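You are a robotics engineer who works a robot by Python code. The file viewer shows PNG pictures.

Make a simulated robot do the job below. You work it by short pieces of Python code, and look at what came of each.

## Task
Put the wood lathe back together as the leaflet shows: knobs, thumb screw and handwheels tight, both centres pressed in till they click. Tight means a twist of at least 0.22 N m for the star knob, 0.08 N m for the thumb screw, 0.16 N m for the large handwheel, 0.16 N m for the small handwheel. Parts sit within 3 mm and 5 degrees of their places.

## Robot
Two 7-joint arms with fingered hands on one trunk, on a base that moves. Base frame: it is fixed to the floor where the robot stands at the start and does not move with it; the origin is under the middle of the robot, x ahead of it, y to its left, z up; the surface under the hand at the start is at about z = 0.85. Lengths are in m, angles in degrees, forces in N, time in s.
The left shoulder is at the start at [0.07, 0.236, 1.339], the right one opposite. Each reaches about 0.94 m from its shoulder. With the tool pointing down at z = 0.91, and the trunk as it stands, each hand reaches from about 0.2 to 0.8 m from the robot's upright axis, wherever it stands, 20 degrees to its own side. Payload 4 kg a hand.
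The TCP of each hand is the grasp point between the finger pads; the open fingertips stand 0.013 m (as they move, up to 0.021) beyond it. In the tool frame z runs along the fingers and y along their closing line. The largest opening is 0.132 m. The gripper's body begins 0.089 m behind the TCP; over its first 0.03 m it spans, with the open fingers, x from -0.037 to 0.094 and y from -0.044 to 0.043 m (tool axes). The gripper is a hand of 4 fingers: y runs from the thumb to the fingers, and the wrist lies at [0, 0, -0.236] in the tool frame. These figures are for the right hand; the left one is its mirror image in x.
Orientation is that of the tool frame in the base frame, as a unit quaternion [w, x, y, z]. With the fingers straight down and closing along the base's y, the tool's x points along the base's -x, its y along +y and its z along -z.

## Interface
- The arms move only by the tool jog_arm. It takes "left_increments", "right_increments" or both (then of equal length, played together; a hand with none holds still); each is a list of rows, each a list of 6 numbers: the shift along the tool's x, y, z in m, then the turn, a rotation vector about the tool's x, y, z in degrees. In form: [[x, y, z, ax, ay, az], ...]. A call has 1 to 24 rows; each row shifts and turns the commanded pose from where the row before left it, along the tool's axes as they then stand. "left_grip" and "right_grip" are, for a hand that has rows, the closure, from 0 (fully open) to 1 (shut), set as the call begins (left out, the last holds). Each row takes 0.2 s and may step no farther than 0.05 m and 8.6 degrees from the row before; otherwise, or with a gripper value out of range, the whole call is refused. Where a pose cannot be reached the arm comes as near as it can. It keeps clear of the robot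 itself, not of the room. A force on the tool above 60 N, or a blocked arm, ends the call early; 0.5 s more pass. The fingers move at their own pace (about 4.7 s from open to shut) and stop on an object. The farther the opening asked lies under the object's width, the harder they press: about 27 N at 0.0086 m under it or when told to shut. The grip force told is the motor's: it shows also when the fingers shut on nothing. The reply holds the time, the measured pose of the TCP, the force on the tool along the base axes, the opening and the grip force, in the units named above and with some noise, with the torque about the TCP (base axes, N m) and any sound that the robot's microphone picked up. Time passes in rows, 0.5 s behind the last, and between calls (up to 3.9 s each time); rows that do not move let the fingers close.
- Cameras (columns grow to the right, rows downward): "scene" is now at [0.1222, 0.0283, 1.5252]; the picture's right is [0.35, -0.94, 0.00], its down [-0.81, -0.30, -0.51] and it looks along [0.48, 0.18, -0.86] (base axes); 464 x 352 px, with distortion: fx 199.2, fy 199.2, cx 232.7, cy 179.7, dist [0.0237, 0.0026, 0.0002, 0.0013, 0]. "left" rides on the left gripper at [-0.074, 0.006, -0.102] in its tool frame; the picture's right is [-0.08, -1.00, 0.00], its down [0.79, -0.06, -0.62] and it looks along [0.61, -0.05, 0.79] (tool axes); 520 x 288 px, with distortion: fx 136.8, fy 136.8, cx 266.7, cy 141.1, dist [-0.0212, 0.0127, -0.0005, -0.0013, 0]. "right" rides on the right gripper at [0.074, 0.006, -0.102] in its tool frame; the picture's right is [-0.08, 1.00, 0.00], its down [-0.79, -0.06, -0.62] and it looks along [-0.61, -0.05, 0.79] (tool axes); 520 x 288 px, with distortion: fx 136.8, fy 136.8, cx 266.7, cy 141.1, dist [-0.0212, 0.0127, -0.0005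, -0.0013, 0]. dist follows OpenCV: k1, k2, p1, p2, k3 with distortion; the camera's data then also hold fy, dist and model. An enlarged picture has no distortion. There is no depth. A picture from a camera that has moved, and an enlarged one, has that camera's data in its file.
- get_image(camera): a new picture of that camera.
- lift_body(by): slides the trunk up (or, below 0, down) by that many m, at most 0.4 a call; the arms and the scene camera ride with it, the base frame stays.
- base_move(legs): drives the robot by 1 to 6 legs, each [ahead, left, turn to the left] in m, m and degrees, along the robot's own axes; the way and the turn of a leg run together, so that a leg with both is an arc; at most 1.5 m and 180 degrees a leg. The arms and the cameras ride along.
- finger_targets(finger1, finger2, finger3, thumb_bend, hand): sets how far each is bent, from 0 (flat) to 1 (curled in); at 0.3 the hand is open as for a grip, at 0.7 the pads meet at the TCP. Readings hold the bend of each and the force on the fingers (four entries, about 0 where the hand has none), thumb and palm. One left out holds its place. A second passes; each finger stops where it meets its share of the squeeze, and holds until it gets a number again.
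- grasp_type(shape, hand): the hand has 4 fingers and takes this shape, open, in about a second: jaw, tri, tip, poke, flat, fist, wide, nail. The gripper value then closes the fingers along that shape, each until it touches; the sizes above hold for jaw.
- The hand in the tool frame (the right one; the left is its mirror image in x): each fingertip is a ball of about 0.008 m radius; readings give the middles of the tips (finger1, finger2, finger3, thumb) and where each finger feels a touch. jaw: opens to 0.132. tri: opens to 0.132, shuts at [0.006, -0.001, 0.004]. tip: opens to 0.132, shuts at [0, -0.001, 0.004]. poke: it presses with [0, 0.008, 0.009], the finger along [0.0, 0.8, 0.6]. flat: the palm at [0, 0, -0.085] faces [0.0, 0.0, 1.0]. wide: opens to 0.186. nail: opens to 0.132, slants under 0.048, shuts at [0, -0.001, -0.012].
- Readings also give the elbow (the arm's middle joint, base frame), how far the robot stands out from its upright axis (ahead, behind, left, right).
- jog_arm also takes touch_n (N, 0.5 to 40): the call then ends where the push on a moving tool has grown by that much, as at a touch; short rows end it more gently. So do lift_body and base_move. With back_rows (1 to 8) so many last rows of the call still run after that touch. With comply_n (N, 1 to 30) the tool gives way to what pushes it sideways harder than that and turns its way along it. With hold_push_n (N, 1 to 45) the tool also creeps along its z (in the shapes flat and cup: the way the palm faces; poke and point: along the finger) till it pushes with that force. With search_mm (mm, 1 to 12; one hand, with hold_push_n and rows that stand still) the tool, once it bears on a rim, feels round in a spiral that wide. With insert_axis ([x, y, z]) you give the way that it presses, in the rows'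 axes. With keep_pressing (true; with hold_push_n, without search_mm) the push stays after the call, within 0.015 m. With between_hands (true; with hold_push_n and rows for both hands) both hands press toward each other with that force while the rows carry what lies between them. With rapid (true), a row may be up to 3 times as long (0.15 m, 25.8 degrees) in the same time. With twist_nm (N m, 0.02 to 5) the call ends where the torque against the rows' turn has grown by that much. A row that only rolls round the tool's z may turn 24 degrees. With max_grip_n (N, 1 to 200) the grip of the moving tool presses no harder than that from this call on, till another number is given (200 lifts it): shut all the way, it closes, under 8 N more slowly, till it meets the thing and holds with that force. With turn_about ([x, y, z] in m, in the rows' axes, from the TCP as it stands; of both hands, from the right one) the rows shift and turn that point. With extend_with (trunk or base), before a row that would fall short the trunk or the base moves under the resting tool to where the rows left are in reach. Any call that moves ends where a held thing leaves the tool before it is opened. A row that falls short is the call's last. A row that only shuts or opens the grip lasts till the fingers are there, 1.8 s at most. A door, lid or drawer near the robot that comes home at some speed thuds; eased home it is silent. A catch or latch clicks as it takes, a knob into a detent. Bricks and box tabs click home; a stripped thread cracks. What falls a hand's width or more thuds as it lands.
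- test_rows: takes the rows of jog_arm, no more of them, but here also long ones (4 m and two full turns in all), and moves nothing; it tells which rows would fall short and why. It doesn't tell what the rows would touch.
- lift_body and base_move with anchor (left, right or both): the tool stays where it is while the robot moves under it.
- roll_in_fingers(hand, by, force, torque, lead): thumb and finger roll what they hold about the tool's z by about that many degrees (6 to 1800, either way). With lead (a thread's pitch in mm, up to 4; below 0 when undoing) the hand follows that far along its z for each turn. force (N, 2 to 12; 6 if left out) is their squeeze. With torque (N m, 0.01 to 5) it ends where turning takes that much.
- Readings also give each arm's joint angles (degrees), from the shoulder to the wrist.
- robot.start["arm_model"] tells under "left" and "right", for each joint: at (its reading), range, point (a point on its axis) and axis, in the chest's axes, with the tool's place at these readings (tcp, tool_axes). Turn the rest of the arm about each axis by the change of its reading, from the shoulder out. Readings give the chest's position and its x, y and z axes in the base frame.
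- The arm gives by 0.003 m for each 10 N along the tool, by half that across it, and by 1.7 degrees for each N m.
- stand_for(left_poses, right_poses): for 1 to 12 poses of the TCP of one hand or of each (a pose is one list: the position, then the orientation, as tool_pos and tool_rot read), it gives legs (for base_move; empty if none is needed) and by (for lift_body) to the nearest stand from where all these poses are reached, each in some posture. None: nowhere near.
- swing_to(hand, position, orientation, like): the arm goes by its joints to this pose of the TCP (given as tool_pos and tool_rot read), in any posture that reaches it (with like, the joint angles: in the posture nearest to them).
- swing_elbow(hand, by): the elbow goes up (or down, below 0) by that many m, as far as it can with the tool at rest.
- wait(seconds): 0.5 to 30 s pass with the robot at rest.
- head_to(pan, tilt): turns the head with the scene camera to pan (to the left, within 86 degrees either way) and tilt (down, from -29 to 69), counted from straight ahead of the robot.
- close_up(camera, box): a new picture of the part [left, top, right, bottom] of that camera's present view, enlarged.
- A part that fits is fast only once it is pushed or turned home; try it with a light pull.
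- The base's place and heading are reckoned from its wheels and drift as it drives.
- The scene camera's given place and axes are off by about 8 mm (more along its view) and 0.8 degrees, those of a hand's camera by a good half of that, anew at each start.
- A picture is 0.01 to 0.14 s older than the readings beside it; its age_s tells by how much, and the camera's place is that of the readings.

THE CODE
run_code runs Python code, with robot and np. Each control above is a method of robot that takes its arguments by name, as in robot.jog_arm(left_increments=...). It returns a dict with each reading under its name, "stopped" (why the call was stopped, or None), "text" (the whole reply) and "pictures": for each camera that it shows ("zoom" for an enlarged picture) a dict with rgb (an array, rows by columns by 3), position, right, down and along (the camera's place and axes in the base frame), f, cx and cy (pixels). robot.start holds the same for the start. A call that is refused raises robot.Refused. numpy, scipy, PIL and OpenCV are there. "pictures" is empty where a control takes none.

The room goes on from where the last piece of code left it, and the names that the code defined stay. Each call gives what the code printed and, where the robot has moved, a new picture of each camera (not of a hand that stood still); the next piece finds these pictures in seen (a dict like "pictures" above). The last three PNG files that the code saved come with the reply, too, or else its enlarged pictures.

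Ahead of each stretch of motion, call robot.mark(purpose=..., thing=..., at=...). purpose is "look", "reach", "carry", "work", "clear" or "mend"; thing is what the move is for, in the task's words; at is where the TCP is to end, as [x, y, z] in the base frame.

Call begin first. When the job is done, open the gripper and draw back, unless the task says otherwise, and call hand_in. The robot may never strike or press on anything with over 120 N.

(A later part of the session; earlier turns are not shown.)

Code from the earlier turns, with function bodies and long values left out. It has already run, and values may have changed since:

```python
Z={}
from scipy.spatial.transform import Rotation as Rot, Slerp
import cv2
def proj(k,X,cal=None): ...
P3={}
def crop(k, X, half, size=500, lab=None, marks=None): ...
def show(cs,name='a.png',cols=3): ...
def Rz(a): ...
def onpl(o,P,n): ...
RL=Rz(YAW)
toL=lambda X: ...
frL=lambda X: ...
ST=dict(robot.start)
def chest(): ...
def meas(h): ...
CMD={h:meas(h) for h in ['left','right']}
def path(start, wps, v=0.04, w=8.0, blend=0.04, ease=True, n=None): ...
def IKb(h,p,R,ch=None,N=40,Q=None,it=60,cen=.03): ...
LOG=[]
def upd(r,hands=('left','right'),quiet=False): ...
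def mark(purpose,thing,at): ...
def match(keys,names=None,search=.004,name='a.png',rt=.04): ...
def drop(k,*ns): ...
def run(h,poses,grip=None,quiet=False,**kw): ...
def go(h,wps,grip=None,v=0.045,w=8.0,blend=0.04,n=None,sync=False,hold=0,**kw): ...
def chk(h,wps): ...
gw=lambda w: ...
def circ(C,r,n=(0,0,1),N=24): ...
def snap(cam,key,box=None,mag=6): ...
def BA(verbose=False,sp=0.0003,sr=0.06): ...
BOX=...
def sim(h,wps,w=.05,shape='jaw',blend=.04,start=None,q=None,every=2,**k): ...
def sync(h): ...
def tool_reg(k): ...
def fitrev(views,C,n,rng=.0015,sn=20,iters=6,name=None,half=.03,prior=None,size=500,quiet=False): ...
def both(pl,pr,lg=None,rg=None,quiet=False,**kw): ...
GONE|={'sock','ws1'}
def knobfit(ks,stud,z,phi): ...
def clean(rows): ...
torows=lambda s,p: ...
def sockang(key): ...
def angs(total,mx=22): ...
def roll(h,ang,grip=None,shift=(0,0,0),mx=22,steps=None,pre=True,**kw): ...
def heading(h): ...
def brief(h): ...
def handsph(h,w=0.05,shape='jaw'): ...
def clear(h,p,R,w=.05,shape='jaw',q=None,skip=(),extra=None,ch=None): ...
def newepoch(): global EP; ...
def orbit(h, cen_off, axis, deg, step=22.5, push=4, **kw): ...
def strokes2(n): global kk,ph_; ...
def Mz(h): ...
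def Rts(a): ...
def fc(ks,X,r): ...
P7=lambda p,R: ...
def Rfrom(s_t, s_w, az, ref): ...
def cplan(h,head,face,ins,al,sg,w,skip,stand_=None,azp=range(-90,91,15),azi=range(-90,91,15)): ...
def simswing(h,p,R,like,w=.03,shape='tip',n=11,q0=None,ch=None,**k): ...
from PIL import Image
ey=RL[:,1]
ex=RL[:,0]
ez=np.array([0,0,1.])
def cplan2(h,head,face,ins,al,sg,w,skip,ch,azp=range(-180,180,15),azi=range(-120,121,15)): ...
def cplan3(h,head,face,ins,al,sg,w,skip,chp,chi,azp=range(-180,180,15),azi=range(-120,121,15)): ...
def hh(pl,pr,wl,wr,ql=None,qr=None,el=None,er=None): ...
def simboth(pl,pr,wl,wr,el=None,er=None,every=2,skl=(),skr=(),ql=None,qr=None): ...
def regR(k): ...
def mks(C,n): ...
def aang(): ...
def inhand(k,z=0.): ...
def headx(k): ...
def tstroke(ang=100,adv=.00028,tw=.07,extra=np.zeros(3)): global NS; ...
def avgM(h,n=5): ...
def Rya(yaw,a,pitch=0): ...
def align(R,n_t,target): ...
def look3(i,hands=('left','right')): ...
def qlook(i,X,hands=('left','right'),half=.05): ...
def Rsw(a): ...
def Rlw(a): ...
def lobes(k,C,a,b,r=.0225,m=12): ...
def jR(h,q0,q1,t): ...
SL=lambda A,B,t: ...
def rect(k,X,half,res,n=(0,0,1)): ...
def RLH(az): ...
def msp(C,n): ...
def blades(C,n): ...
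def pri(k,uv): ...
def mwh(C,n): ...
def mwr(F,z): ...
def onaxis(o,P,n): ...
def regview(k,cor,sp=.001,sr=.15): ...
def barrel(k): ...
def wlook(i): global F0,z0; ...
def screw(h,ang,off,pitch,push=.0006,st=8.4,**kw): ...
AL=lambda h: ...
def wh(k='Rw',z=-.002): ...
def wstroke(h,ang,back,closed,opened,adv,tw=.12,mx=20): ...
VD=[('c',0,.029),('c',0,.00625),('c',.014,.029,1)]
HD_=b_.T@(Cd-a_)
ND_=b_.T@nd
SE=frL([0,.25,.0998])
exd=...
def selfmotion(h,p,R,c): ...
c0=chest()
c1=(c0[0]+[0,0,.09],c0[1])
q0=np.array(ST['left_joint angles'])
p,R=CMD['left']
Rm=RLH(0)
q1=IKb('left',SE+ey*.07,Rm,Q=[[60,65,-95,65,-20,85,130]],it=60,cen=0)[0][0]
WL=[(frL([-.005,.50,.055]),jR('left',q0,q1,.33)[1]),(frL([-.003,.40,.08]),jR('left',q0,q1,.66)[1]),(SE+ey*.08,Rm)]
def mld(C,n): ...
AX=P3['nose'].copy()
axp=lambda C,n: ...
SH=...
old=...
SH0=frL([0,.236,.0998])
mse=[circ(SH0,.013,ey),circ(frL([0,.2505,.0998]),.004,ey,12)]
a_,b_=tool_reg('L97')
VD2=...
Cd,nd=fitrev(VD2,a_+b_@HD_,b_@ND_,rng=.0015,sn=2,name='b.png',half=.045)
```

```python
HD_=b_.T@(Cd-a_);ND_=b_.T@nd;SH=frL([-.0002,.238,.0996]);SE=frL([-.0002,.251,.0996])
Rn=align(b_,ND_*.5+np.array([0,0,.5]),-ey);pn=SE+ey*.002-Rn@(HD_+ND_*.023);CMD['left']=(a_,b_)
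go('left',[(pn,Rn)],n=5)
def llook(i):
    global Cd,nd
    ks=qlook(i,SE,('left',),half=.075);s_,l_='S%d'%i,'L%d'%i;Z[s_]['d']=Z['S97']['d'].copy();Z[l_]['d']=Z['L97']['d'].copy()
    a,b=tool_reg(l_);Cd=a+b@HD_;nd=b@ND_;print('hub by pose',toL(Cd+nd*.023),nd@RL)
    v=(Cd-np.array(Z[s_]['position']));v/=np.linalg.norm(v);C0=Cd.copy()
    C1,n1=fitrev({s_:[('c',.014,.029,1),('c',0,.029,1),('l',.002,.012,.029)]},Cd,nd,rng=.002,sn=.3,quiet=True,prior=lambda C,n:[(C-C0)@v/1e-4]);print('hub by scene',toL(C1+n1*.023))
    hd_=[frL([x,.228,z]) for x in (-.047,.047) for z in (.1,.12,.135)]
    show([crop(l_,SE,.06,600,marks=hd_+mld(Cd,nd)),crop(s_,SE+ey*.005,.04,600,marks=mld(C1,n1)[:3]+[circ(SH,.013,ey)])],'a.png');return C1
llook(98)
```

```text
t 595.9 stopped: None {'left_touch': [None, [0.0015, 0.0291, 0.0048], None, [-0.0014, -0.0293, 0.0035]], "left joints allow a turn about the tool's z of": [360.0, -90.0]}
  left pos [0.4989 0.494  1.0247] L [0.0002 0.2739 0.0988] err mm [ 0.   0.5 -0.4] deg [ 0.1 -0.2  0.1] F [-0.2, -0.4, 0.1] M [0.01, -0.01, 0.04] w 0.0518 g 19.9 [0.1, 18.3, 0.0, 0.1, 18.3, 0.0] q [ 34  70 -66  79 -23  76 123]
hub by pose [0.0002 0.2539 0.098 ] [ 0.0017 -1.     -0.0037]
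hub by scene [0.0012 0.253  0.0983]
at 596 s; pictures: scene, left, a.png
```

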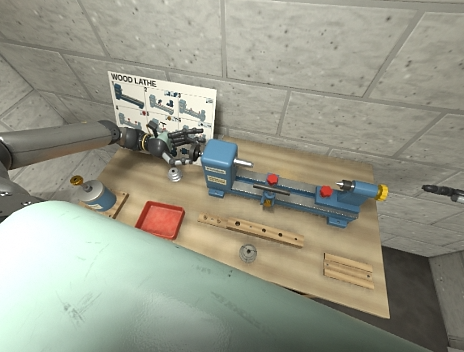

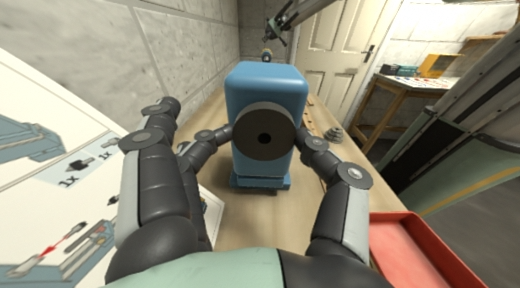

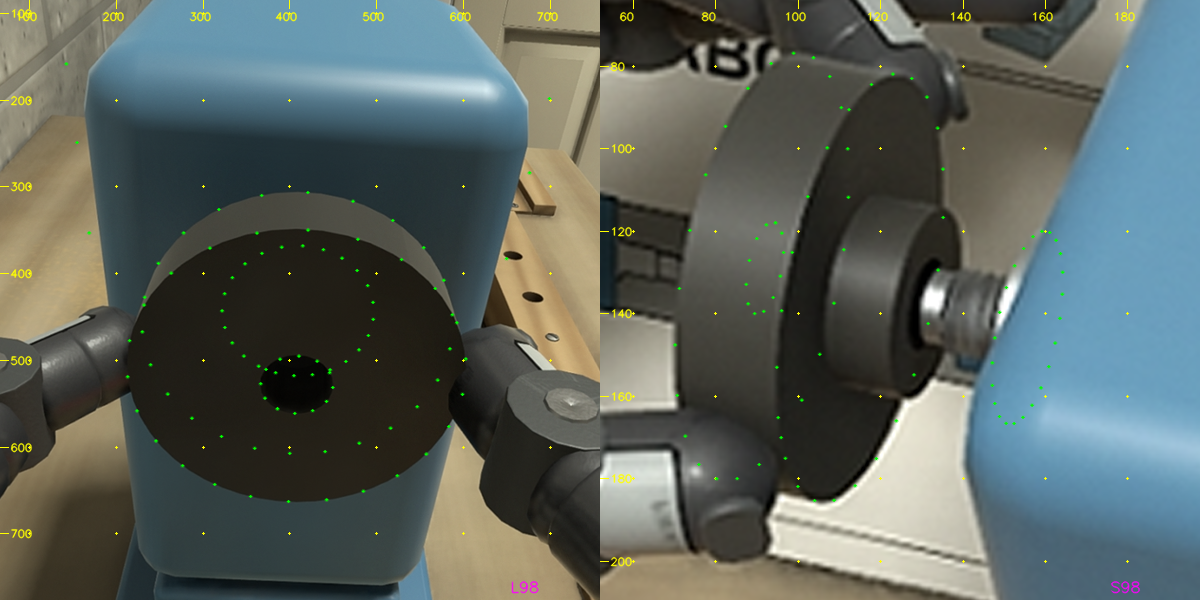

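```python
PL_=frL([0,.224,.1])
o97=np.mean([toL(onpl(('L97',*u),PL_,ey)) for u in ((1398,452),(1787,455))],0);o98=np.mean([toL(onpl(('L98',*u),PL_,ey)) for u in ((165,203),(674,207))],0);print(o97,o98)
hub=toL(Cd+nd*.023)-(o98-o97);print('hub',hub,toL(SE))
cor=toL(SE)-(hub+np.array([.0012,.253,.0983]))/2;cor[1]=0;print(cor)
p,R=CMD['left'];p=p+RL@np.clip(cor,-.0016,.0016)
mark('work','large handwheel',SH+ey*.021)
r=run('left',[(p-ey*d,R) for d in (.001,.0025,.004,.0055,.007,.0085,.010,.0115,.013,.0145,.016)],touch_n=4);brief('left')
llook(99)
```

```text
[0.0001 0.224  0.1303] [0.0005 0.224  0.1295]
hub [-0.0002  0.2539  0.0987] [-0.0002  0.251   0.0996]
[-0.0007  0.      0.0011]
t 598.0 stopped: stopped in row 8 (left hand): the force on the tool changed by as much as was asked; the commanded pose now lies on the row's line, as far along as the tool got {'left_touch': [None, [0.0006, 0.0291, 0.0054], None, [-0.0008, -0.0281, 0.0032]], "left joints allow a turn about the tool's z of": [360.0, -90.0], 'stopped in row 8 (left hand)': "the force on the tool changed by as much as was asked; the commanded pose now lies on the row's line, as far along as the tool got"}
  left pos [0.4992 0.4843 1.0249] L [-0.0004  0.2642  0.099 ] err mm [-0.5  6.8 -1.3] deg [ 0.3 -0.3  0.1] F [-0.8, -1.2, -1.5] M [-0.03, -0.04, -0.04] w 0.0519 g 19.8 [0.0, 18.4, 0.0, 0.0, 18.7, 0.0] q [ 33  70 -65  81 -23  75 124]
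  hd 58.9 L [-0.0004  0.2642  0.099 ] F [ 1.5 -0.9  1.1] Mz 0.037 w 0.0519 [0.0, 18.4, 0.0, 0.0, 18.7, 0.0] j7 123.6 | stopped in row 8 (left hand): the force on the tool changed by as much as was asked; the commanded pose now lies on the row's line, as far along as the tool got [] [None, [0.0006, 0.0291, 0.0054], None, [-0.0008, -0.0281, 0.0032]]
hub by pose [-0.0001  0.2438  0.1002] [-0.0008 -1.     -0.001 ]
hub by scene [-0.0001  0.2432  0.0999]
at 598 s; pictures: scene, left, a.png
```

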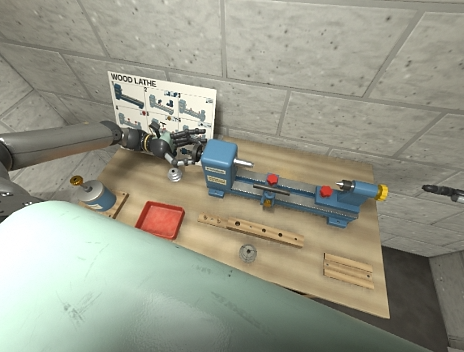

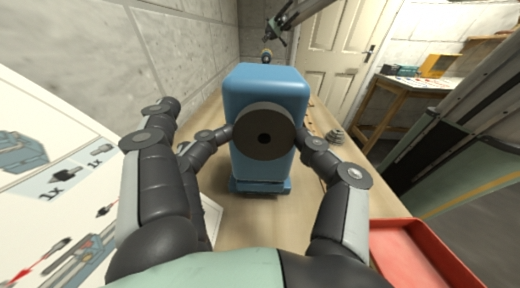

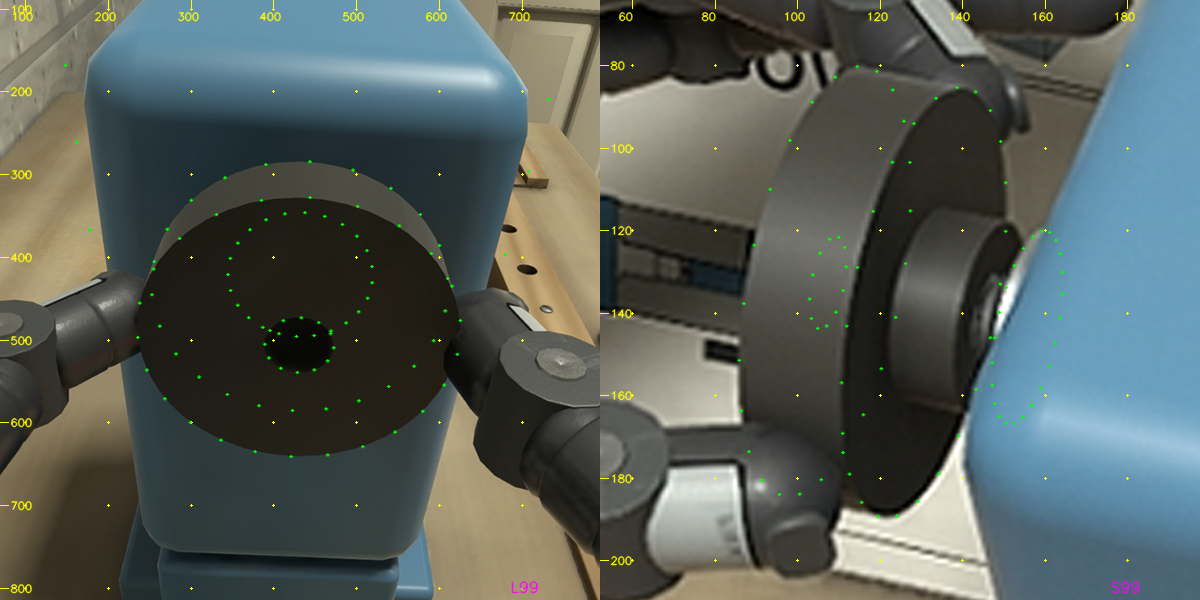

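```python
BOX['head']=([-0.047,0.128,-0.02],[0.047,0.229,0.14])
print(min((clear('left',frL([0,.259,.0995]),Rlw(a),.066,'tip',skip=('sthread',))[0] for a in range(0,360,10)),key=lambda c:c[1][0]))
p,R=CMD['left'];p=p-ey*.0022
r=run('left',[(p,R)]+[(p,R@Rz(a)) for a in angs(390,18)],twist_nm=.12,quiet=True);brief('left');print(np.round(ST['left_joint angles']),AL('left'),ST['left_elbow'])
llook(100)
```

```text
('leaf2', (12, 44))
  hd 6.8 L [0.0004 0.2626 0.0997] F [ 3.9 -3.9  1.8] Mz -0.05 w 0.0515 [0.0, 16.5, 0.1, 0.1, 21.9, 0.1] j7 -174.6 | None [] [None, [0.001, 0.0278, 0.0055], None, [-0.001, -0.0287, 0.0034]]
[  64.   59. -132.   66.   82.   65. -175.] [0.0, -360.0] [0.2713, 0.7203, 1.2549]
hub by pose [-0.0003  0.2409  0.0994] [-0.0019 -1.     -0.0057]
hub by scene [-0.0003  0.2417  0.0998]
at 603 s; pictures: scene, left, a.png
```

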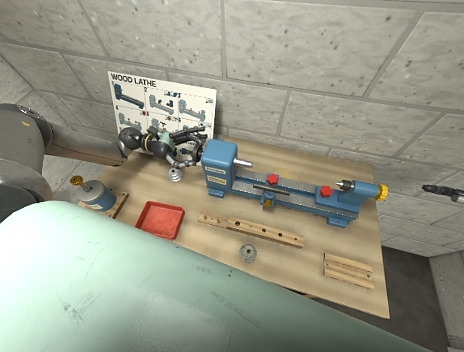

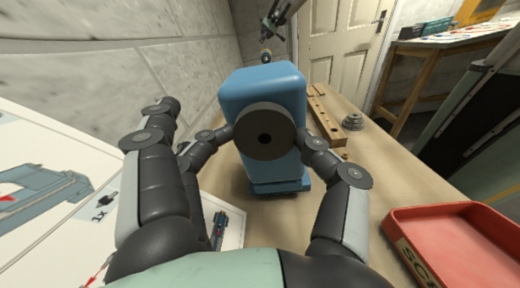

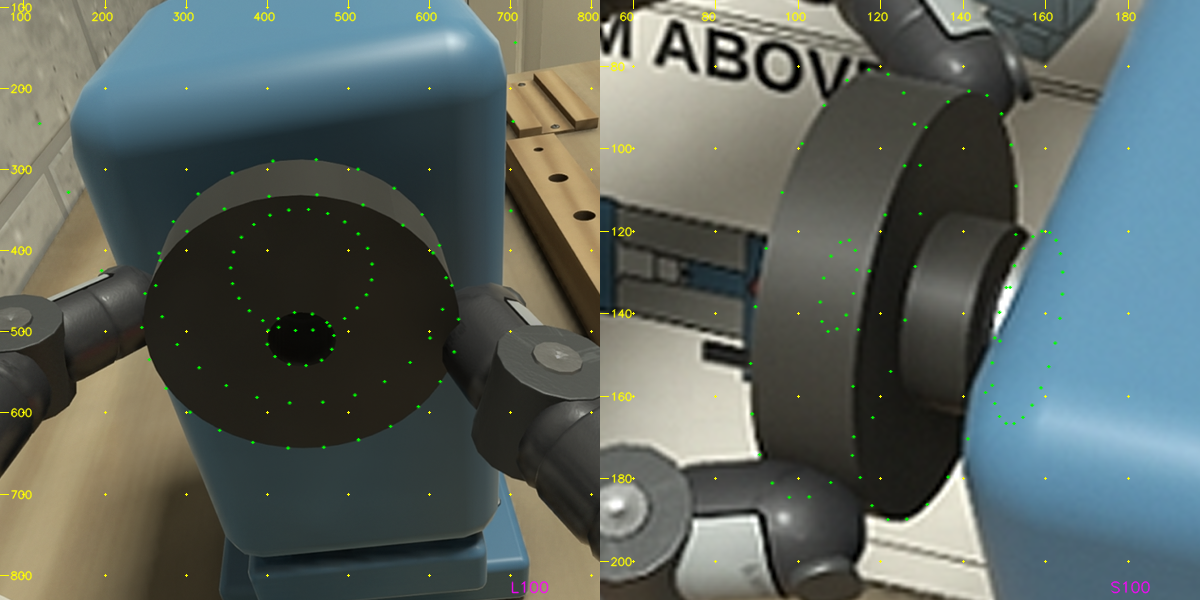

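```python
print([l for l in LOG[-1]['text'].split('\n') if l.split(':')[0] not in robot.start])
def lang(): return np.degrees(Rot.from_matrix(RLH(0).T@meas('left')[1]).as_rotvec()).round(1)
print(lang())
def dh(z=-.0026):
    snap('left','Lw',[215,85,315,175]);a,b=tool_reg('Lw');C_,n_=fitrev({'Lw':VD},a+b@[0,0,z],b[:,2],rng=.003,sn=.3,quiet=True);print('   disc in hand',b.T@(C_-a));return C_-a-b[:,2]*z
roll('left',-410,grip=gw(.065),shift=-ey*.0008,quiet=True);brief('left');print(lang(),np.round(ST['left_joint angles']),AL('left'),ST['left_elbow'])
e=dh();print(e@RL)
```

```text
['left_touch: [-, [0.001, 0.0278, 0.0055], -, [-0.001, -0.0287, 0.0034]]', 'left hand out of reach, approached as far as the arm can: row 23 (row 23: joint 5, 7 at its end (1 is at the shoulder); short by 0.001 m and 9.0 degrees)', "left joints allow a turn about the tool's z of: [0.0, -360.0]"]
[ 0.2  0.4 13.3]
  hd -175.1 L [0.0008 0.2628 0.0999] F [-0.3  0.7  0.1] Mz -0.021 w 0.0649 [0.0, 0.0, 0.0, 0.0, 0.0, 0.0] j7 127.7 | None [] None
[  0.    0.3 -37.2] [ 28.  61. -44.  71. -69.  70. 128.] [360.0, -50.0] [0.2119, 0.7278, 1.2052]
   disc in hand [ 0.0009 -0.0005 -0.0019]
[-0.001  -0.0007 -0.0004]
at 610 s; pictures: scene, left, 3738_zoom.png, 3739_zoom.png, 3740_zoom.png
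```

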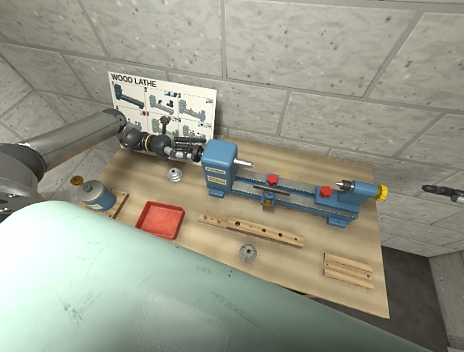

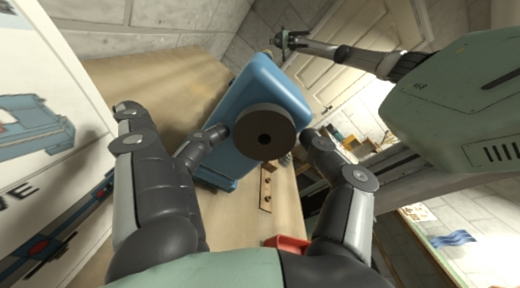

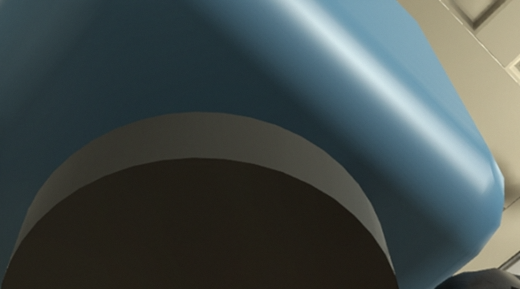

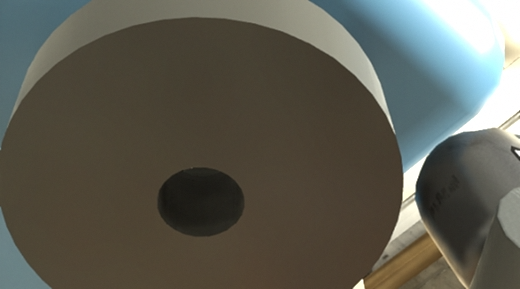

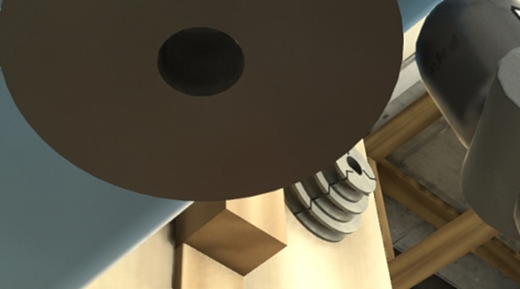

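```python
sync('left');p,R=CMD['left'];p=p+e-ey*.0005
r=run('left',[(p,R),(p,R)]+[(p,R@Rz(a)) for a in angs(385,19)],grip=gw(.046),max_grip_n=8,twist_nm=.12,quiet=True) if False else None
run('left',[(p,R)],quiet=True)
ok=wstroke('left',385,-385,.046,.065,-ey*.0016,mx=19)
if ok: e=dh();print(e@RL,lang())
llook(101)
```

```text
hd -176.0 L [-0.0001  0.2618  0.0995] F [ 0.4 -0.   3.3] Mz -0.039 w 0.0508 [0.0, 7.2, 0.0, 0.0, 7.4, 0.0] j7 -158.6 | None [] [None, [0.0001, 0.0276, 0.005], None, [0.0, -0.0278, 0.0042]]
    [  62.   62. -125.   71.   70.   69. -159.] [20.0, -360.0]
   disc in hand [-0.0001 -0.0004 -0.0021]
[-0.0003 -0.0005  0.0003] [  0.1   0.4 -37.4]
hub by pose [0.0009 0.2403 0.1   ] [ 0.0011 -1.     -0.002 ]
hub by scene [0.0002 0.24   0.0994]
at 622 s; pictures: scene, a.png
```

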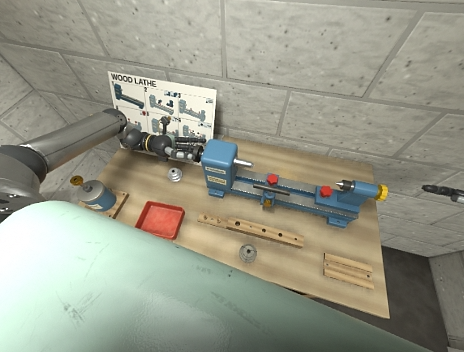

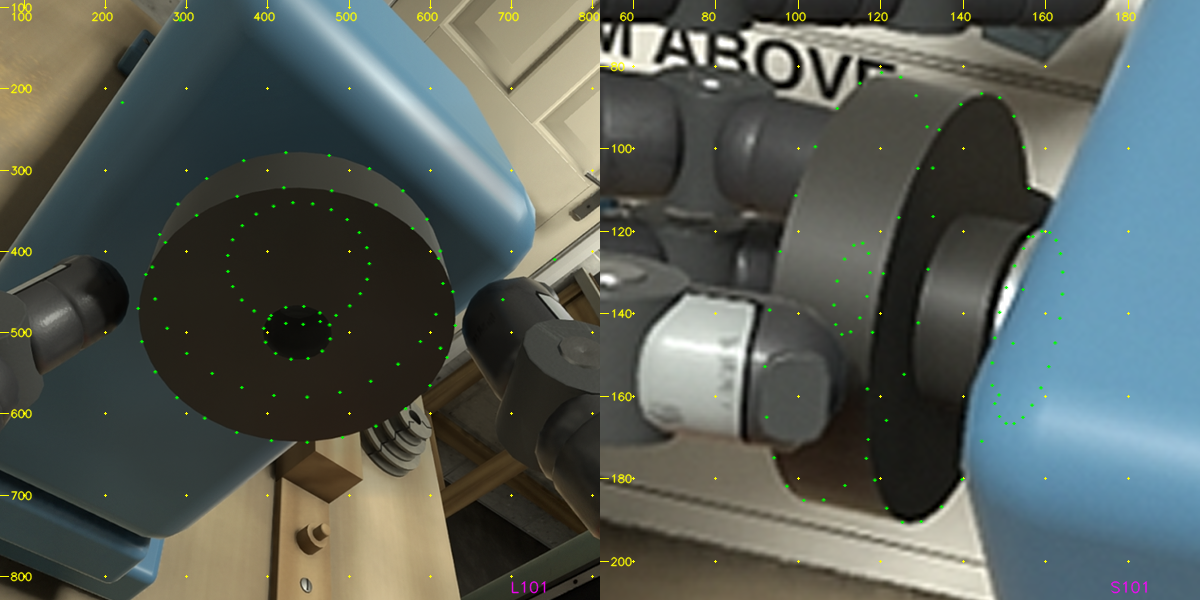

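```python
st=np.cumsum([8]+[19]*12+[14,11]+[8]*15)
r=roll('left',0,grip=gw(.046),steps=st,twist_nm=.1,max_grip_n=8,quiet=True);brief('left');print(st[-1],lang(),np.round(ST['left_joint angles']),AL('left'))
llook(102)
```

```text
hd -174.8 L [-0.0015  0.2593  0.099 ] F [-1.1 -0.5  2.5] Mz 0.216 w 0.0508 [0.0, 8.4, 0.0, 0.0, 6.7, 0.1] j7 -102.0 | stopped in row 24 (left hand): the torque grew by the amount asked; the commanded pose is now the measured one [] [None, [0.0003, 0.0283, 0.0047], None, [0.0001, -0.0281, 0.003]]
381 [  0.1   0.  -90. ] [  56.   68. -108.   79.   41.   73. -102.] [100.0, -360.0]
hub by pose [0.0004 0.2377 0.1012] [ 0.0031 -1.     -0.0019]
hub by scene [-0.0007  0.2379  0.1005]
at 628 s; pictures: scene, left, a.png
```

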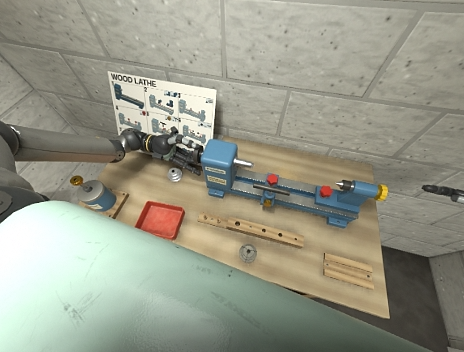

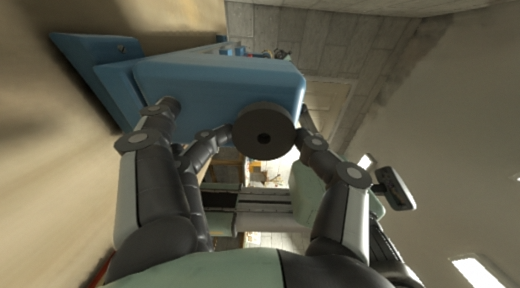

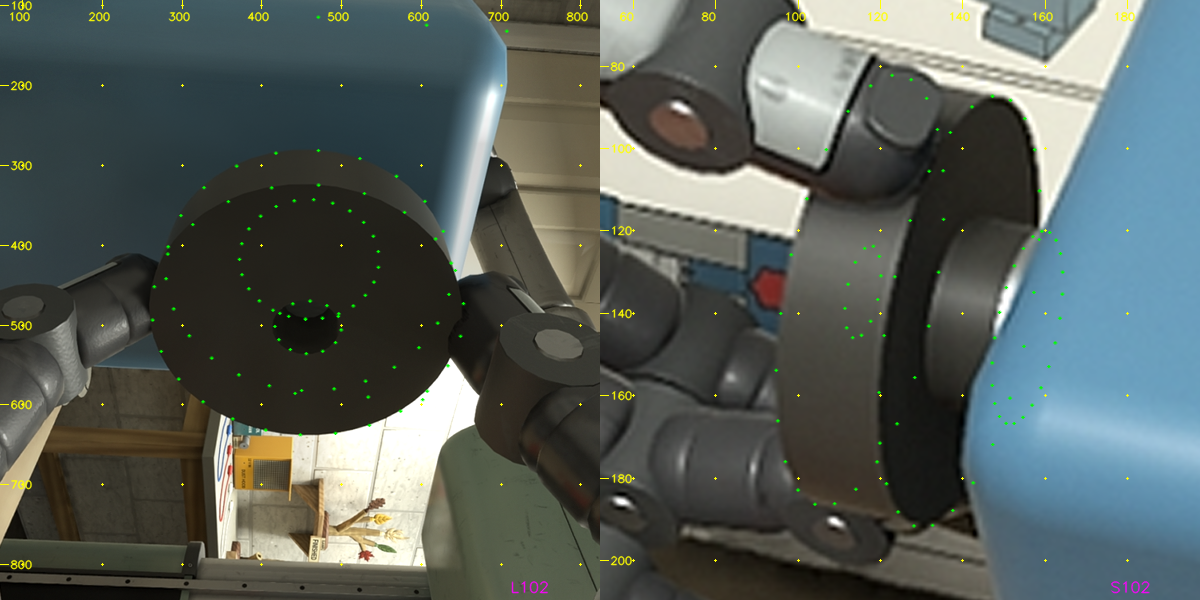

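```python
r=roll('left',0,grip=gw(.042),steps=np.arange(1.3,30,1.3),twist_nm=.28,max_grip_n=16,quiet=True);brief('left');print(lang(),r.get('heard'))
avgM('left',3);print([(l.get('time_s'),l['heard']) for l in LOG if l.get('heard')])
llook(103)
```

```text
hd -175.0 L [-0.0013  0.2592  0.099 ] F [ 0.6 -0.4  1.2] Mz -0.159 w 0.0495 [0.1, 15.7, 0.1, 0.1, 15.2, 0.1] j7 -108.5 | stopped in row 9 (left hand): the torque grew by the amount asked; the commanded pose is now the measured one [] [None, [-0.0005, 0.0285, 0.0048], None, [0.0, -0.0287, 0.0043]]
[  0.1   0.3 -81.4] None
Mz [-0.213 -0.169 -0.201] -0.194 F [ 0.05 -1.25  0.09] [0.1, 15.7, 0.1, 0.0, 14.9, 0.0]
[(478.6, 'snap'), (511.1, 'snap')]
hub by pose [-0.0004  0.2393  0.1001] [-0.0012 -1.     -0.0047]
hub by scene [-0.0003  0.2382  0.0997]
at 633 s; pictures: scene, left, a.png
```

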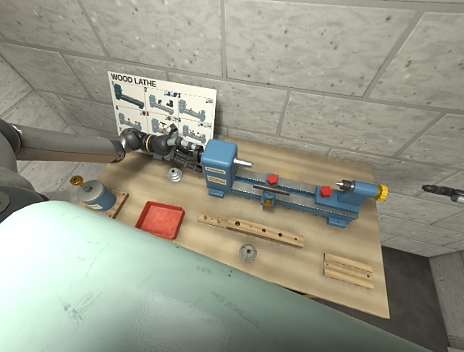

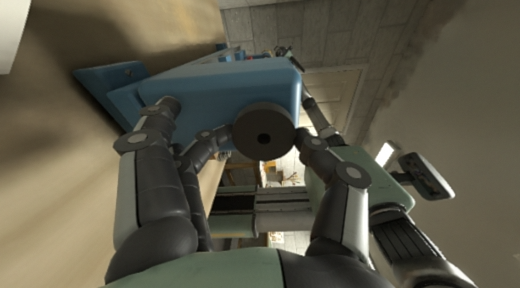

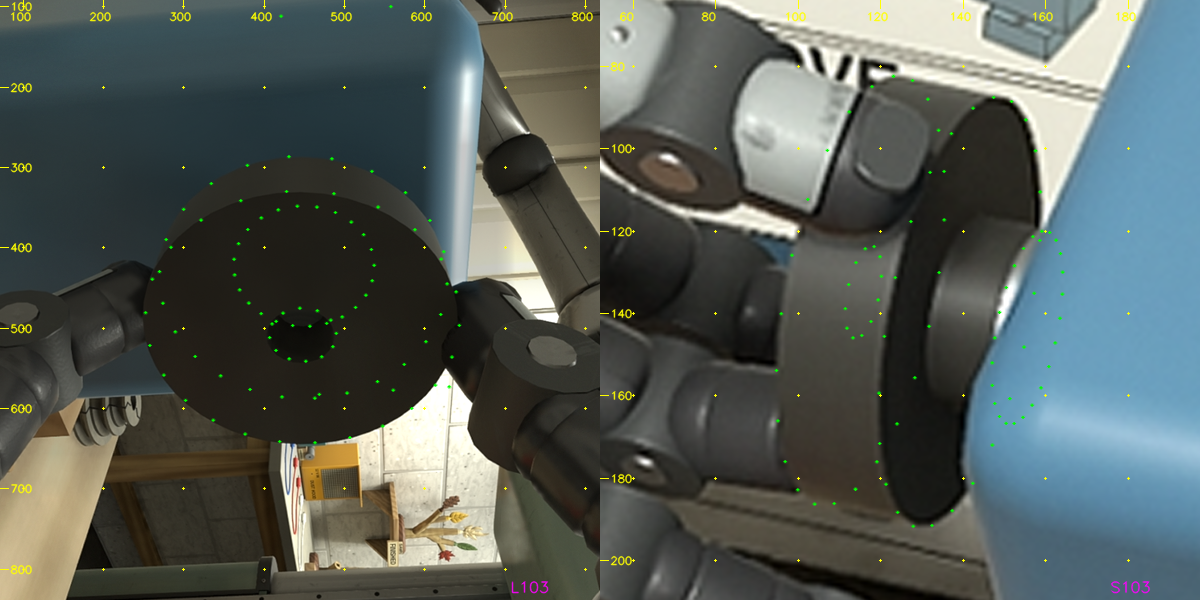

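```python
r=roll('left',0,steps=[1,2,2.5],quiet=True);brief('left');print(lang(),r.get('heard'))
avgM('left',3)
```

```text
hd -174.9 L [-0.0013  0.2592  0.099 ] F [-1.1  0.5  1.4] Mz -0.307 w 0.0495 [0.1, 15.8, 0.1, 0.0, 15.1, 0.1] j7 -110.1 | None [] [None, [0.0001, 0.0279, 0.0045], None, [-0.0003, -0.0279, 0.0044]]
[  0.    0.2 -79. ] None
Mz [-0.278 -0.269 -0.326] -0.291 F [-0.48 -1.59  0.34] [0.0, 15.9, 0.0, 0.0, 14.9, 0.1]
at 635 s; pictures: scene
```

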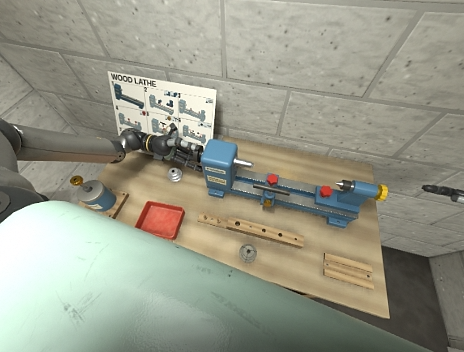

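```python
sync('left');p,R=CMD['left'];WL=[(p+ey*.04,R),(p+ey*.08+ez*.08-ex*.02,R)]
chk('left',WL)
mark('clear','large handwheel',WL[-1][0])
run('left',[(p,R)]+path(CMD['left'],WL,.03,8,.03),grip=gw(.075))
snap('scene','S104',[50,60,420,290]);snap('left','L104');snap('right','R104')
match(['S104'],['scrA','scrB','scrC','scrD','scrE','crack','pulley','mnut'],name='b.png')
Image.fromarray(Z['S104']['rgb']).resize((1554,966),Image.LANCZOS).save('c.png')
bar=[circ(frL([-.063,s*.055,.089]),.008,ey) for s in (-1,1)]
show([crop('S104',frL([-.04,0,.05]),.075,500,marks=bar),crop('S104',frL([0,-.23,.06]),.1,500),crop('S104',frL([0,.16,.1]),.12,500),crop('R104',frL([0,-.28,.08]),.07,500),crop('L104',frL([0,.245,.1]),.05,500),crop('S104',frL([0,-.173,.03]),.035,500)],'a.png')
```

```text
every row is in reach
t 638.3 stopped: None {"left joints allow a turn about the tool's z of": [100.0, -360.0]}
  left pos [0.4717 0.5586 1.1048] L [-0.021   0.3407  0.1789] err mm [-0.3  2.1 -0.2] deg [-0.1 -0.5  0. ] F [0.1, -0.5, 0.7] M [0.04, -0.01, -0.02] w 0.0761 g 0.1 [0.1, 0.1, 0.0, 0.0, 0.1, 0.0] q [  55   80 -100   82   46   82 -101]
at 638 s; pictures: scene, left, b.png, c.png, a.png
```

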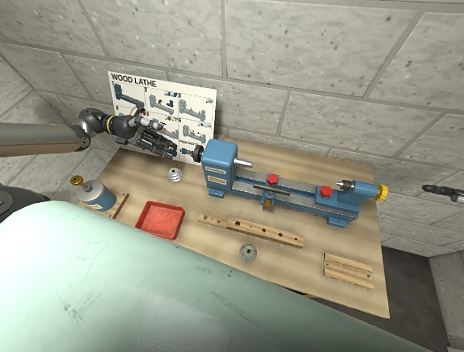

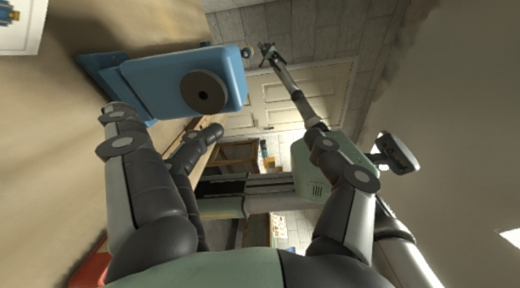

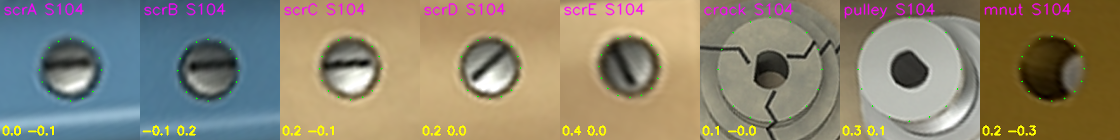

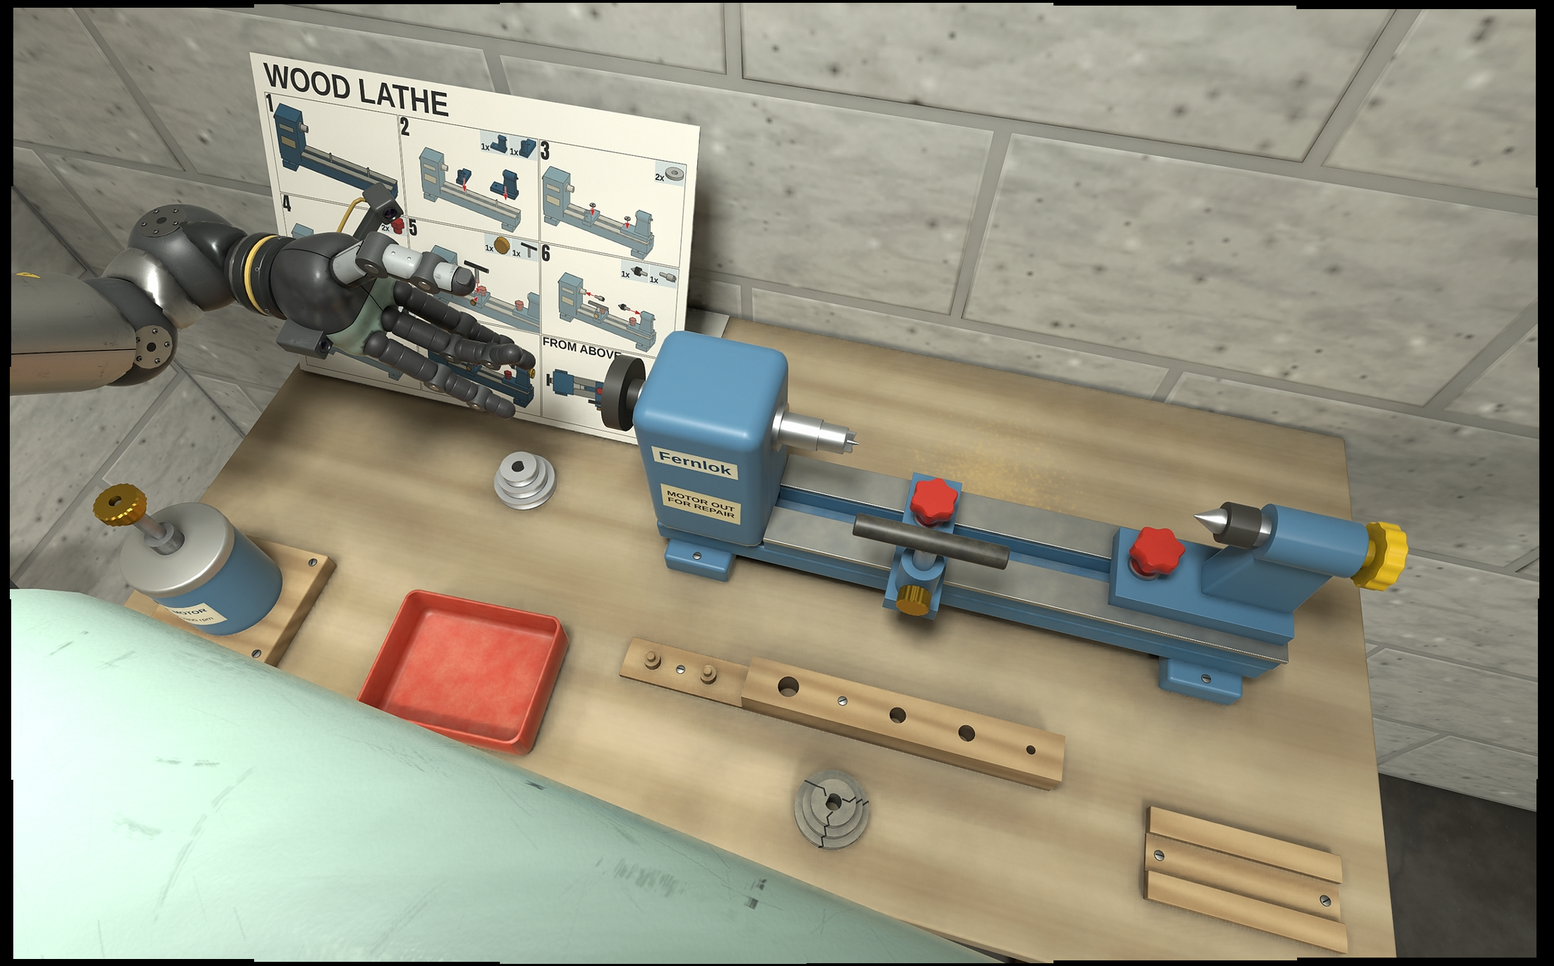

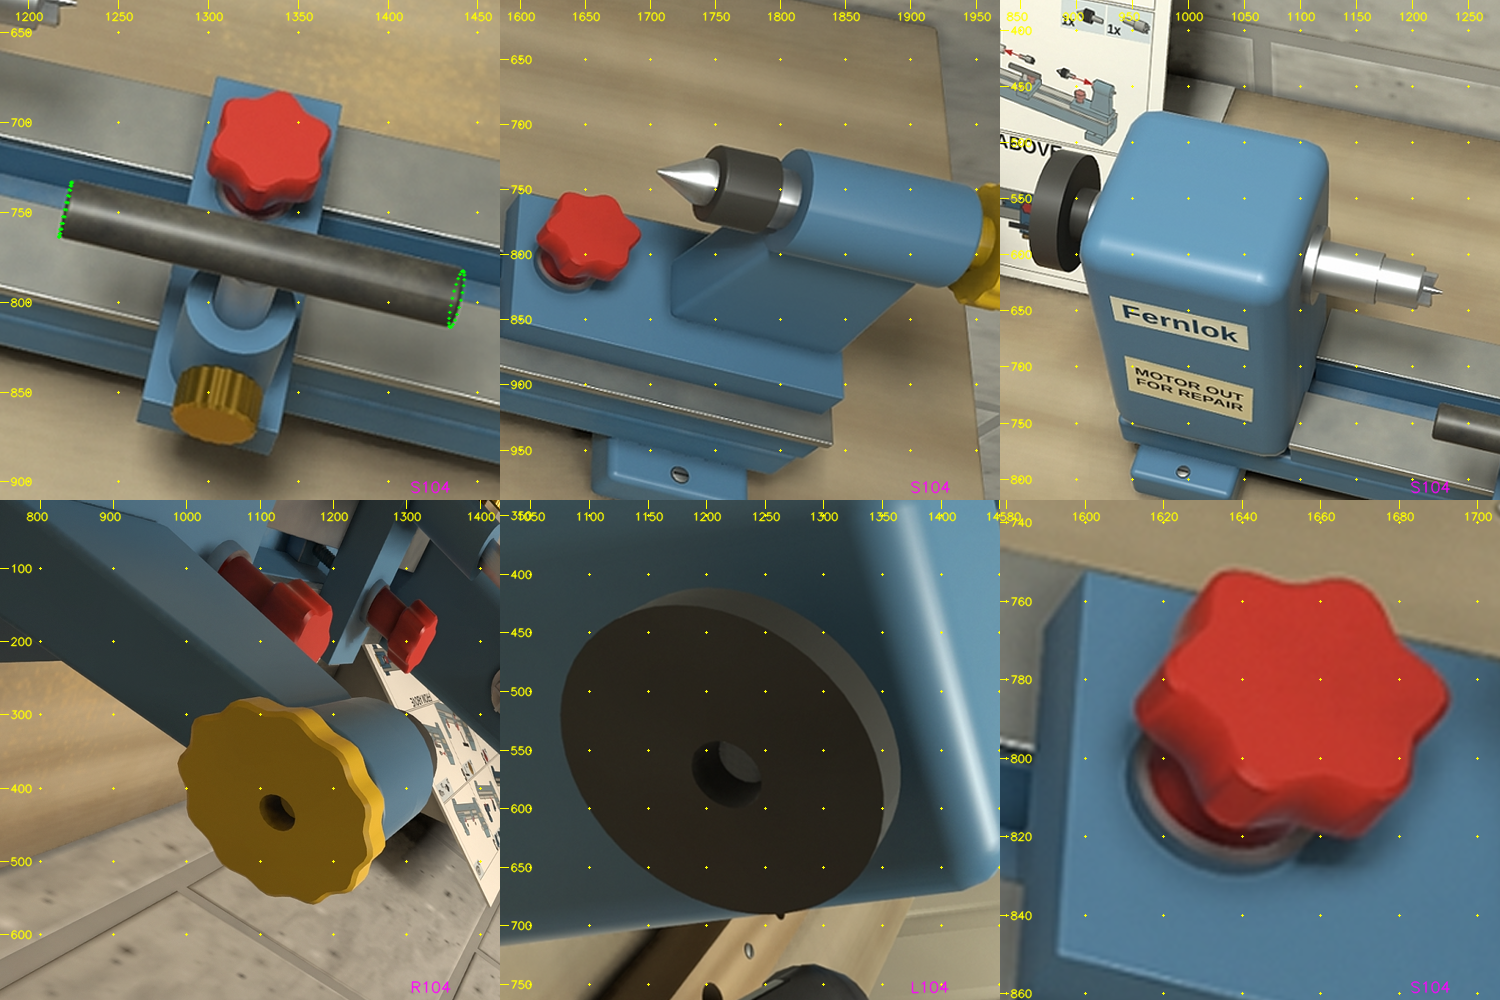

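```python
BA()
def ph(k,C,r=.0165,m=6):
    th=np.linspace(0,2*np.pi,360,endpoint=False);P=C+r*(np.cos(th)[:,None]*ex+np.sin(th)[:,None]*ey);uv=proj(k,P).astype(np.float32)[None];v=cv2.remap(Z[k]['rgb'],uv[...,0],uv[...,1],cv2.INTER_CUBIC)[0].astype(float);s=v[:,0]-v[:,2]
    return round((np.degrees(np.angle((s*np.exp(1j*m*th)).mean()))/m)%(360/m),1)
for k in ('S51','S54','S88','S104'): print(k,ph(k,frL([0,0,.0515])),ph(k,frL([0,-.173,.0515])))
Cb,nb=fitrev({'S104':[('l',-.05,.05,.008)],'R72':[('l',-.05,.05,.008)]},frL([-.063,0,.089]),ey,sn=5)
print('rest yaw',np.degrees(np.arcsin(nb@ex)).round(2),'banjo yaw',np.degrees(np.arctan2(toL(P3['hole'])[1],.0784)).round(2))
print(ST['left_width'],ST['right_width'],ST['left_finger forces'],ST['right_finger forces'],max(np.linalg.norm(l[h+'_wrist_force']) for l in LOG for h in ('left','right') if h+'_wrist_force' in l))
```

```text
scene [5.2 2.1 2.6] [ 0.3  -0.35  0.09] +- [0.3 0.4 0.3] [0.03 0.03 0.02]
left [ 3.  -0.9  0.7] [-0.17 -0.26  0.34] +- [0.1 0.2 0.2] [0.03 0.03 0.03]
right [2.2 0.9 1.8] [ 0.17  0.03 -0.12] +- [0.1 0.2 0.2] [0.04 0.03 0.03]
ET {0: array([ 0.86,  2.05, -0.07]), 1: array([ 0.03, -0.35, -0.03])}
cost 341 916 {'S88': (0.07, 0.005), 'L89': (1.5, 0.129), 'L97': (0.55, 0.112), 'S97': (0.07, 0.004), 'S104': (0.11, 0.012)}
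S51 54.7 38.0
S54 25.4 38.1
S88 55.5 38.8
S104 56.1 37.8
fitrev L [-0.0635 -0.0001  0.09  ] nL [-0.001  1.    -0.   ] rms 0.29 [20, 15]
rest yaw -0.07 banjo yaw -0.01
0.0761 0.0618 [0.1, 0.1, 0.0, 0.0, 0.1, 0.0] [0.1, 0.0, 0.0, 0.0, 0.1, 0.0] 19.936398872414244
at 638 s; pictures: none, as the robot has not moved
```

Request:
hand_in()

```text
Handed in.
```

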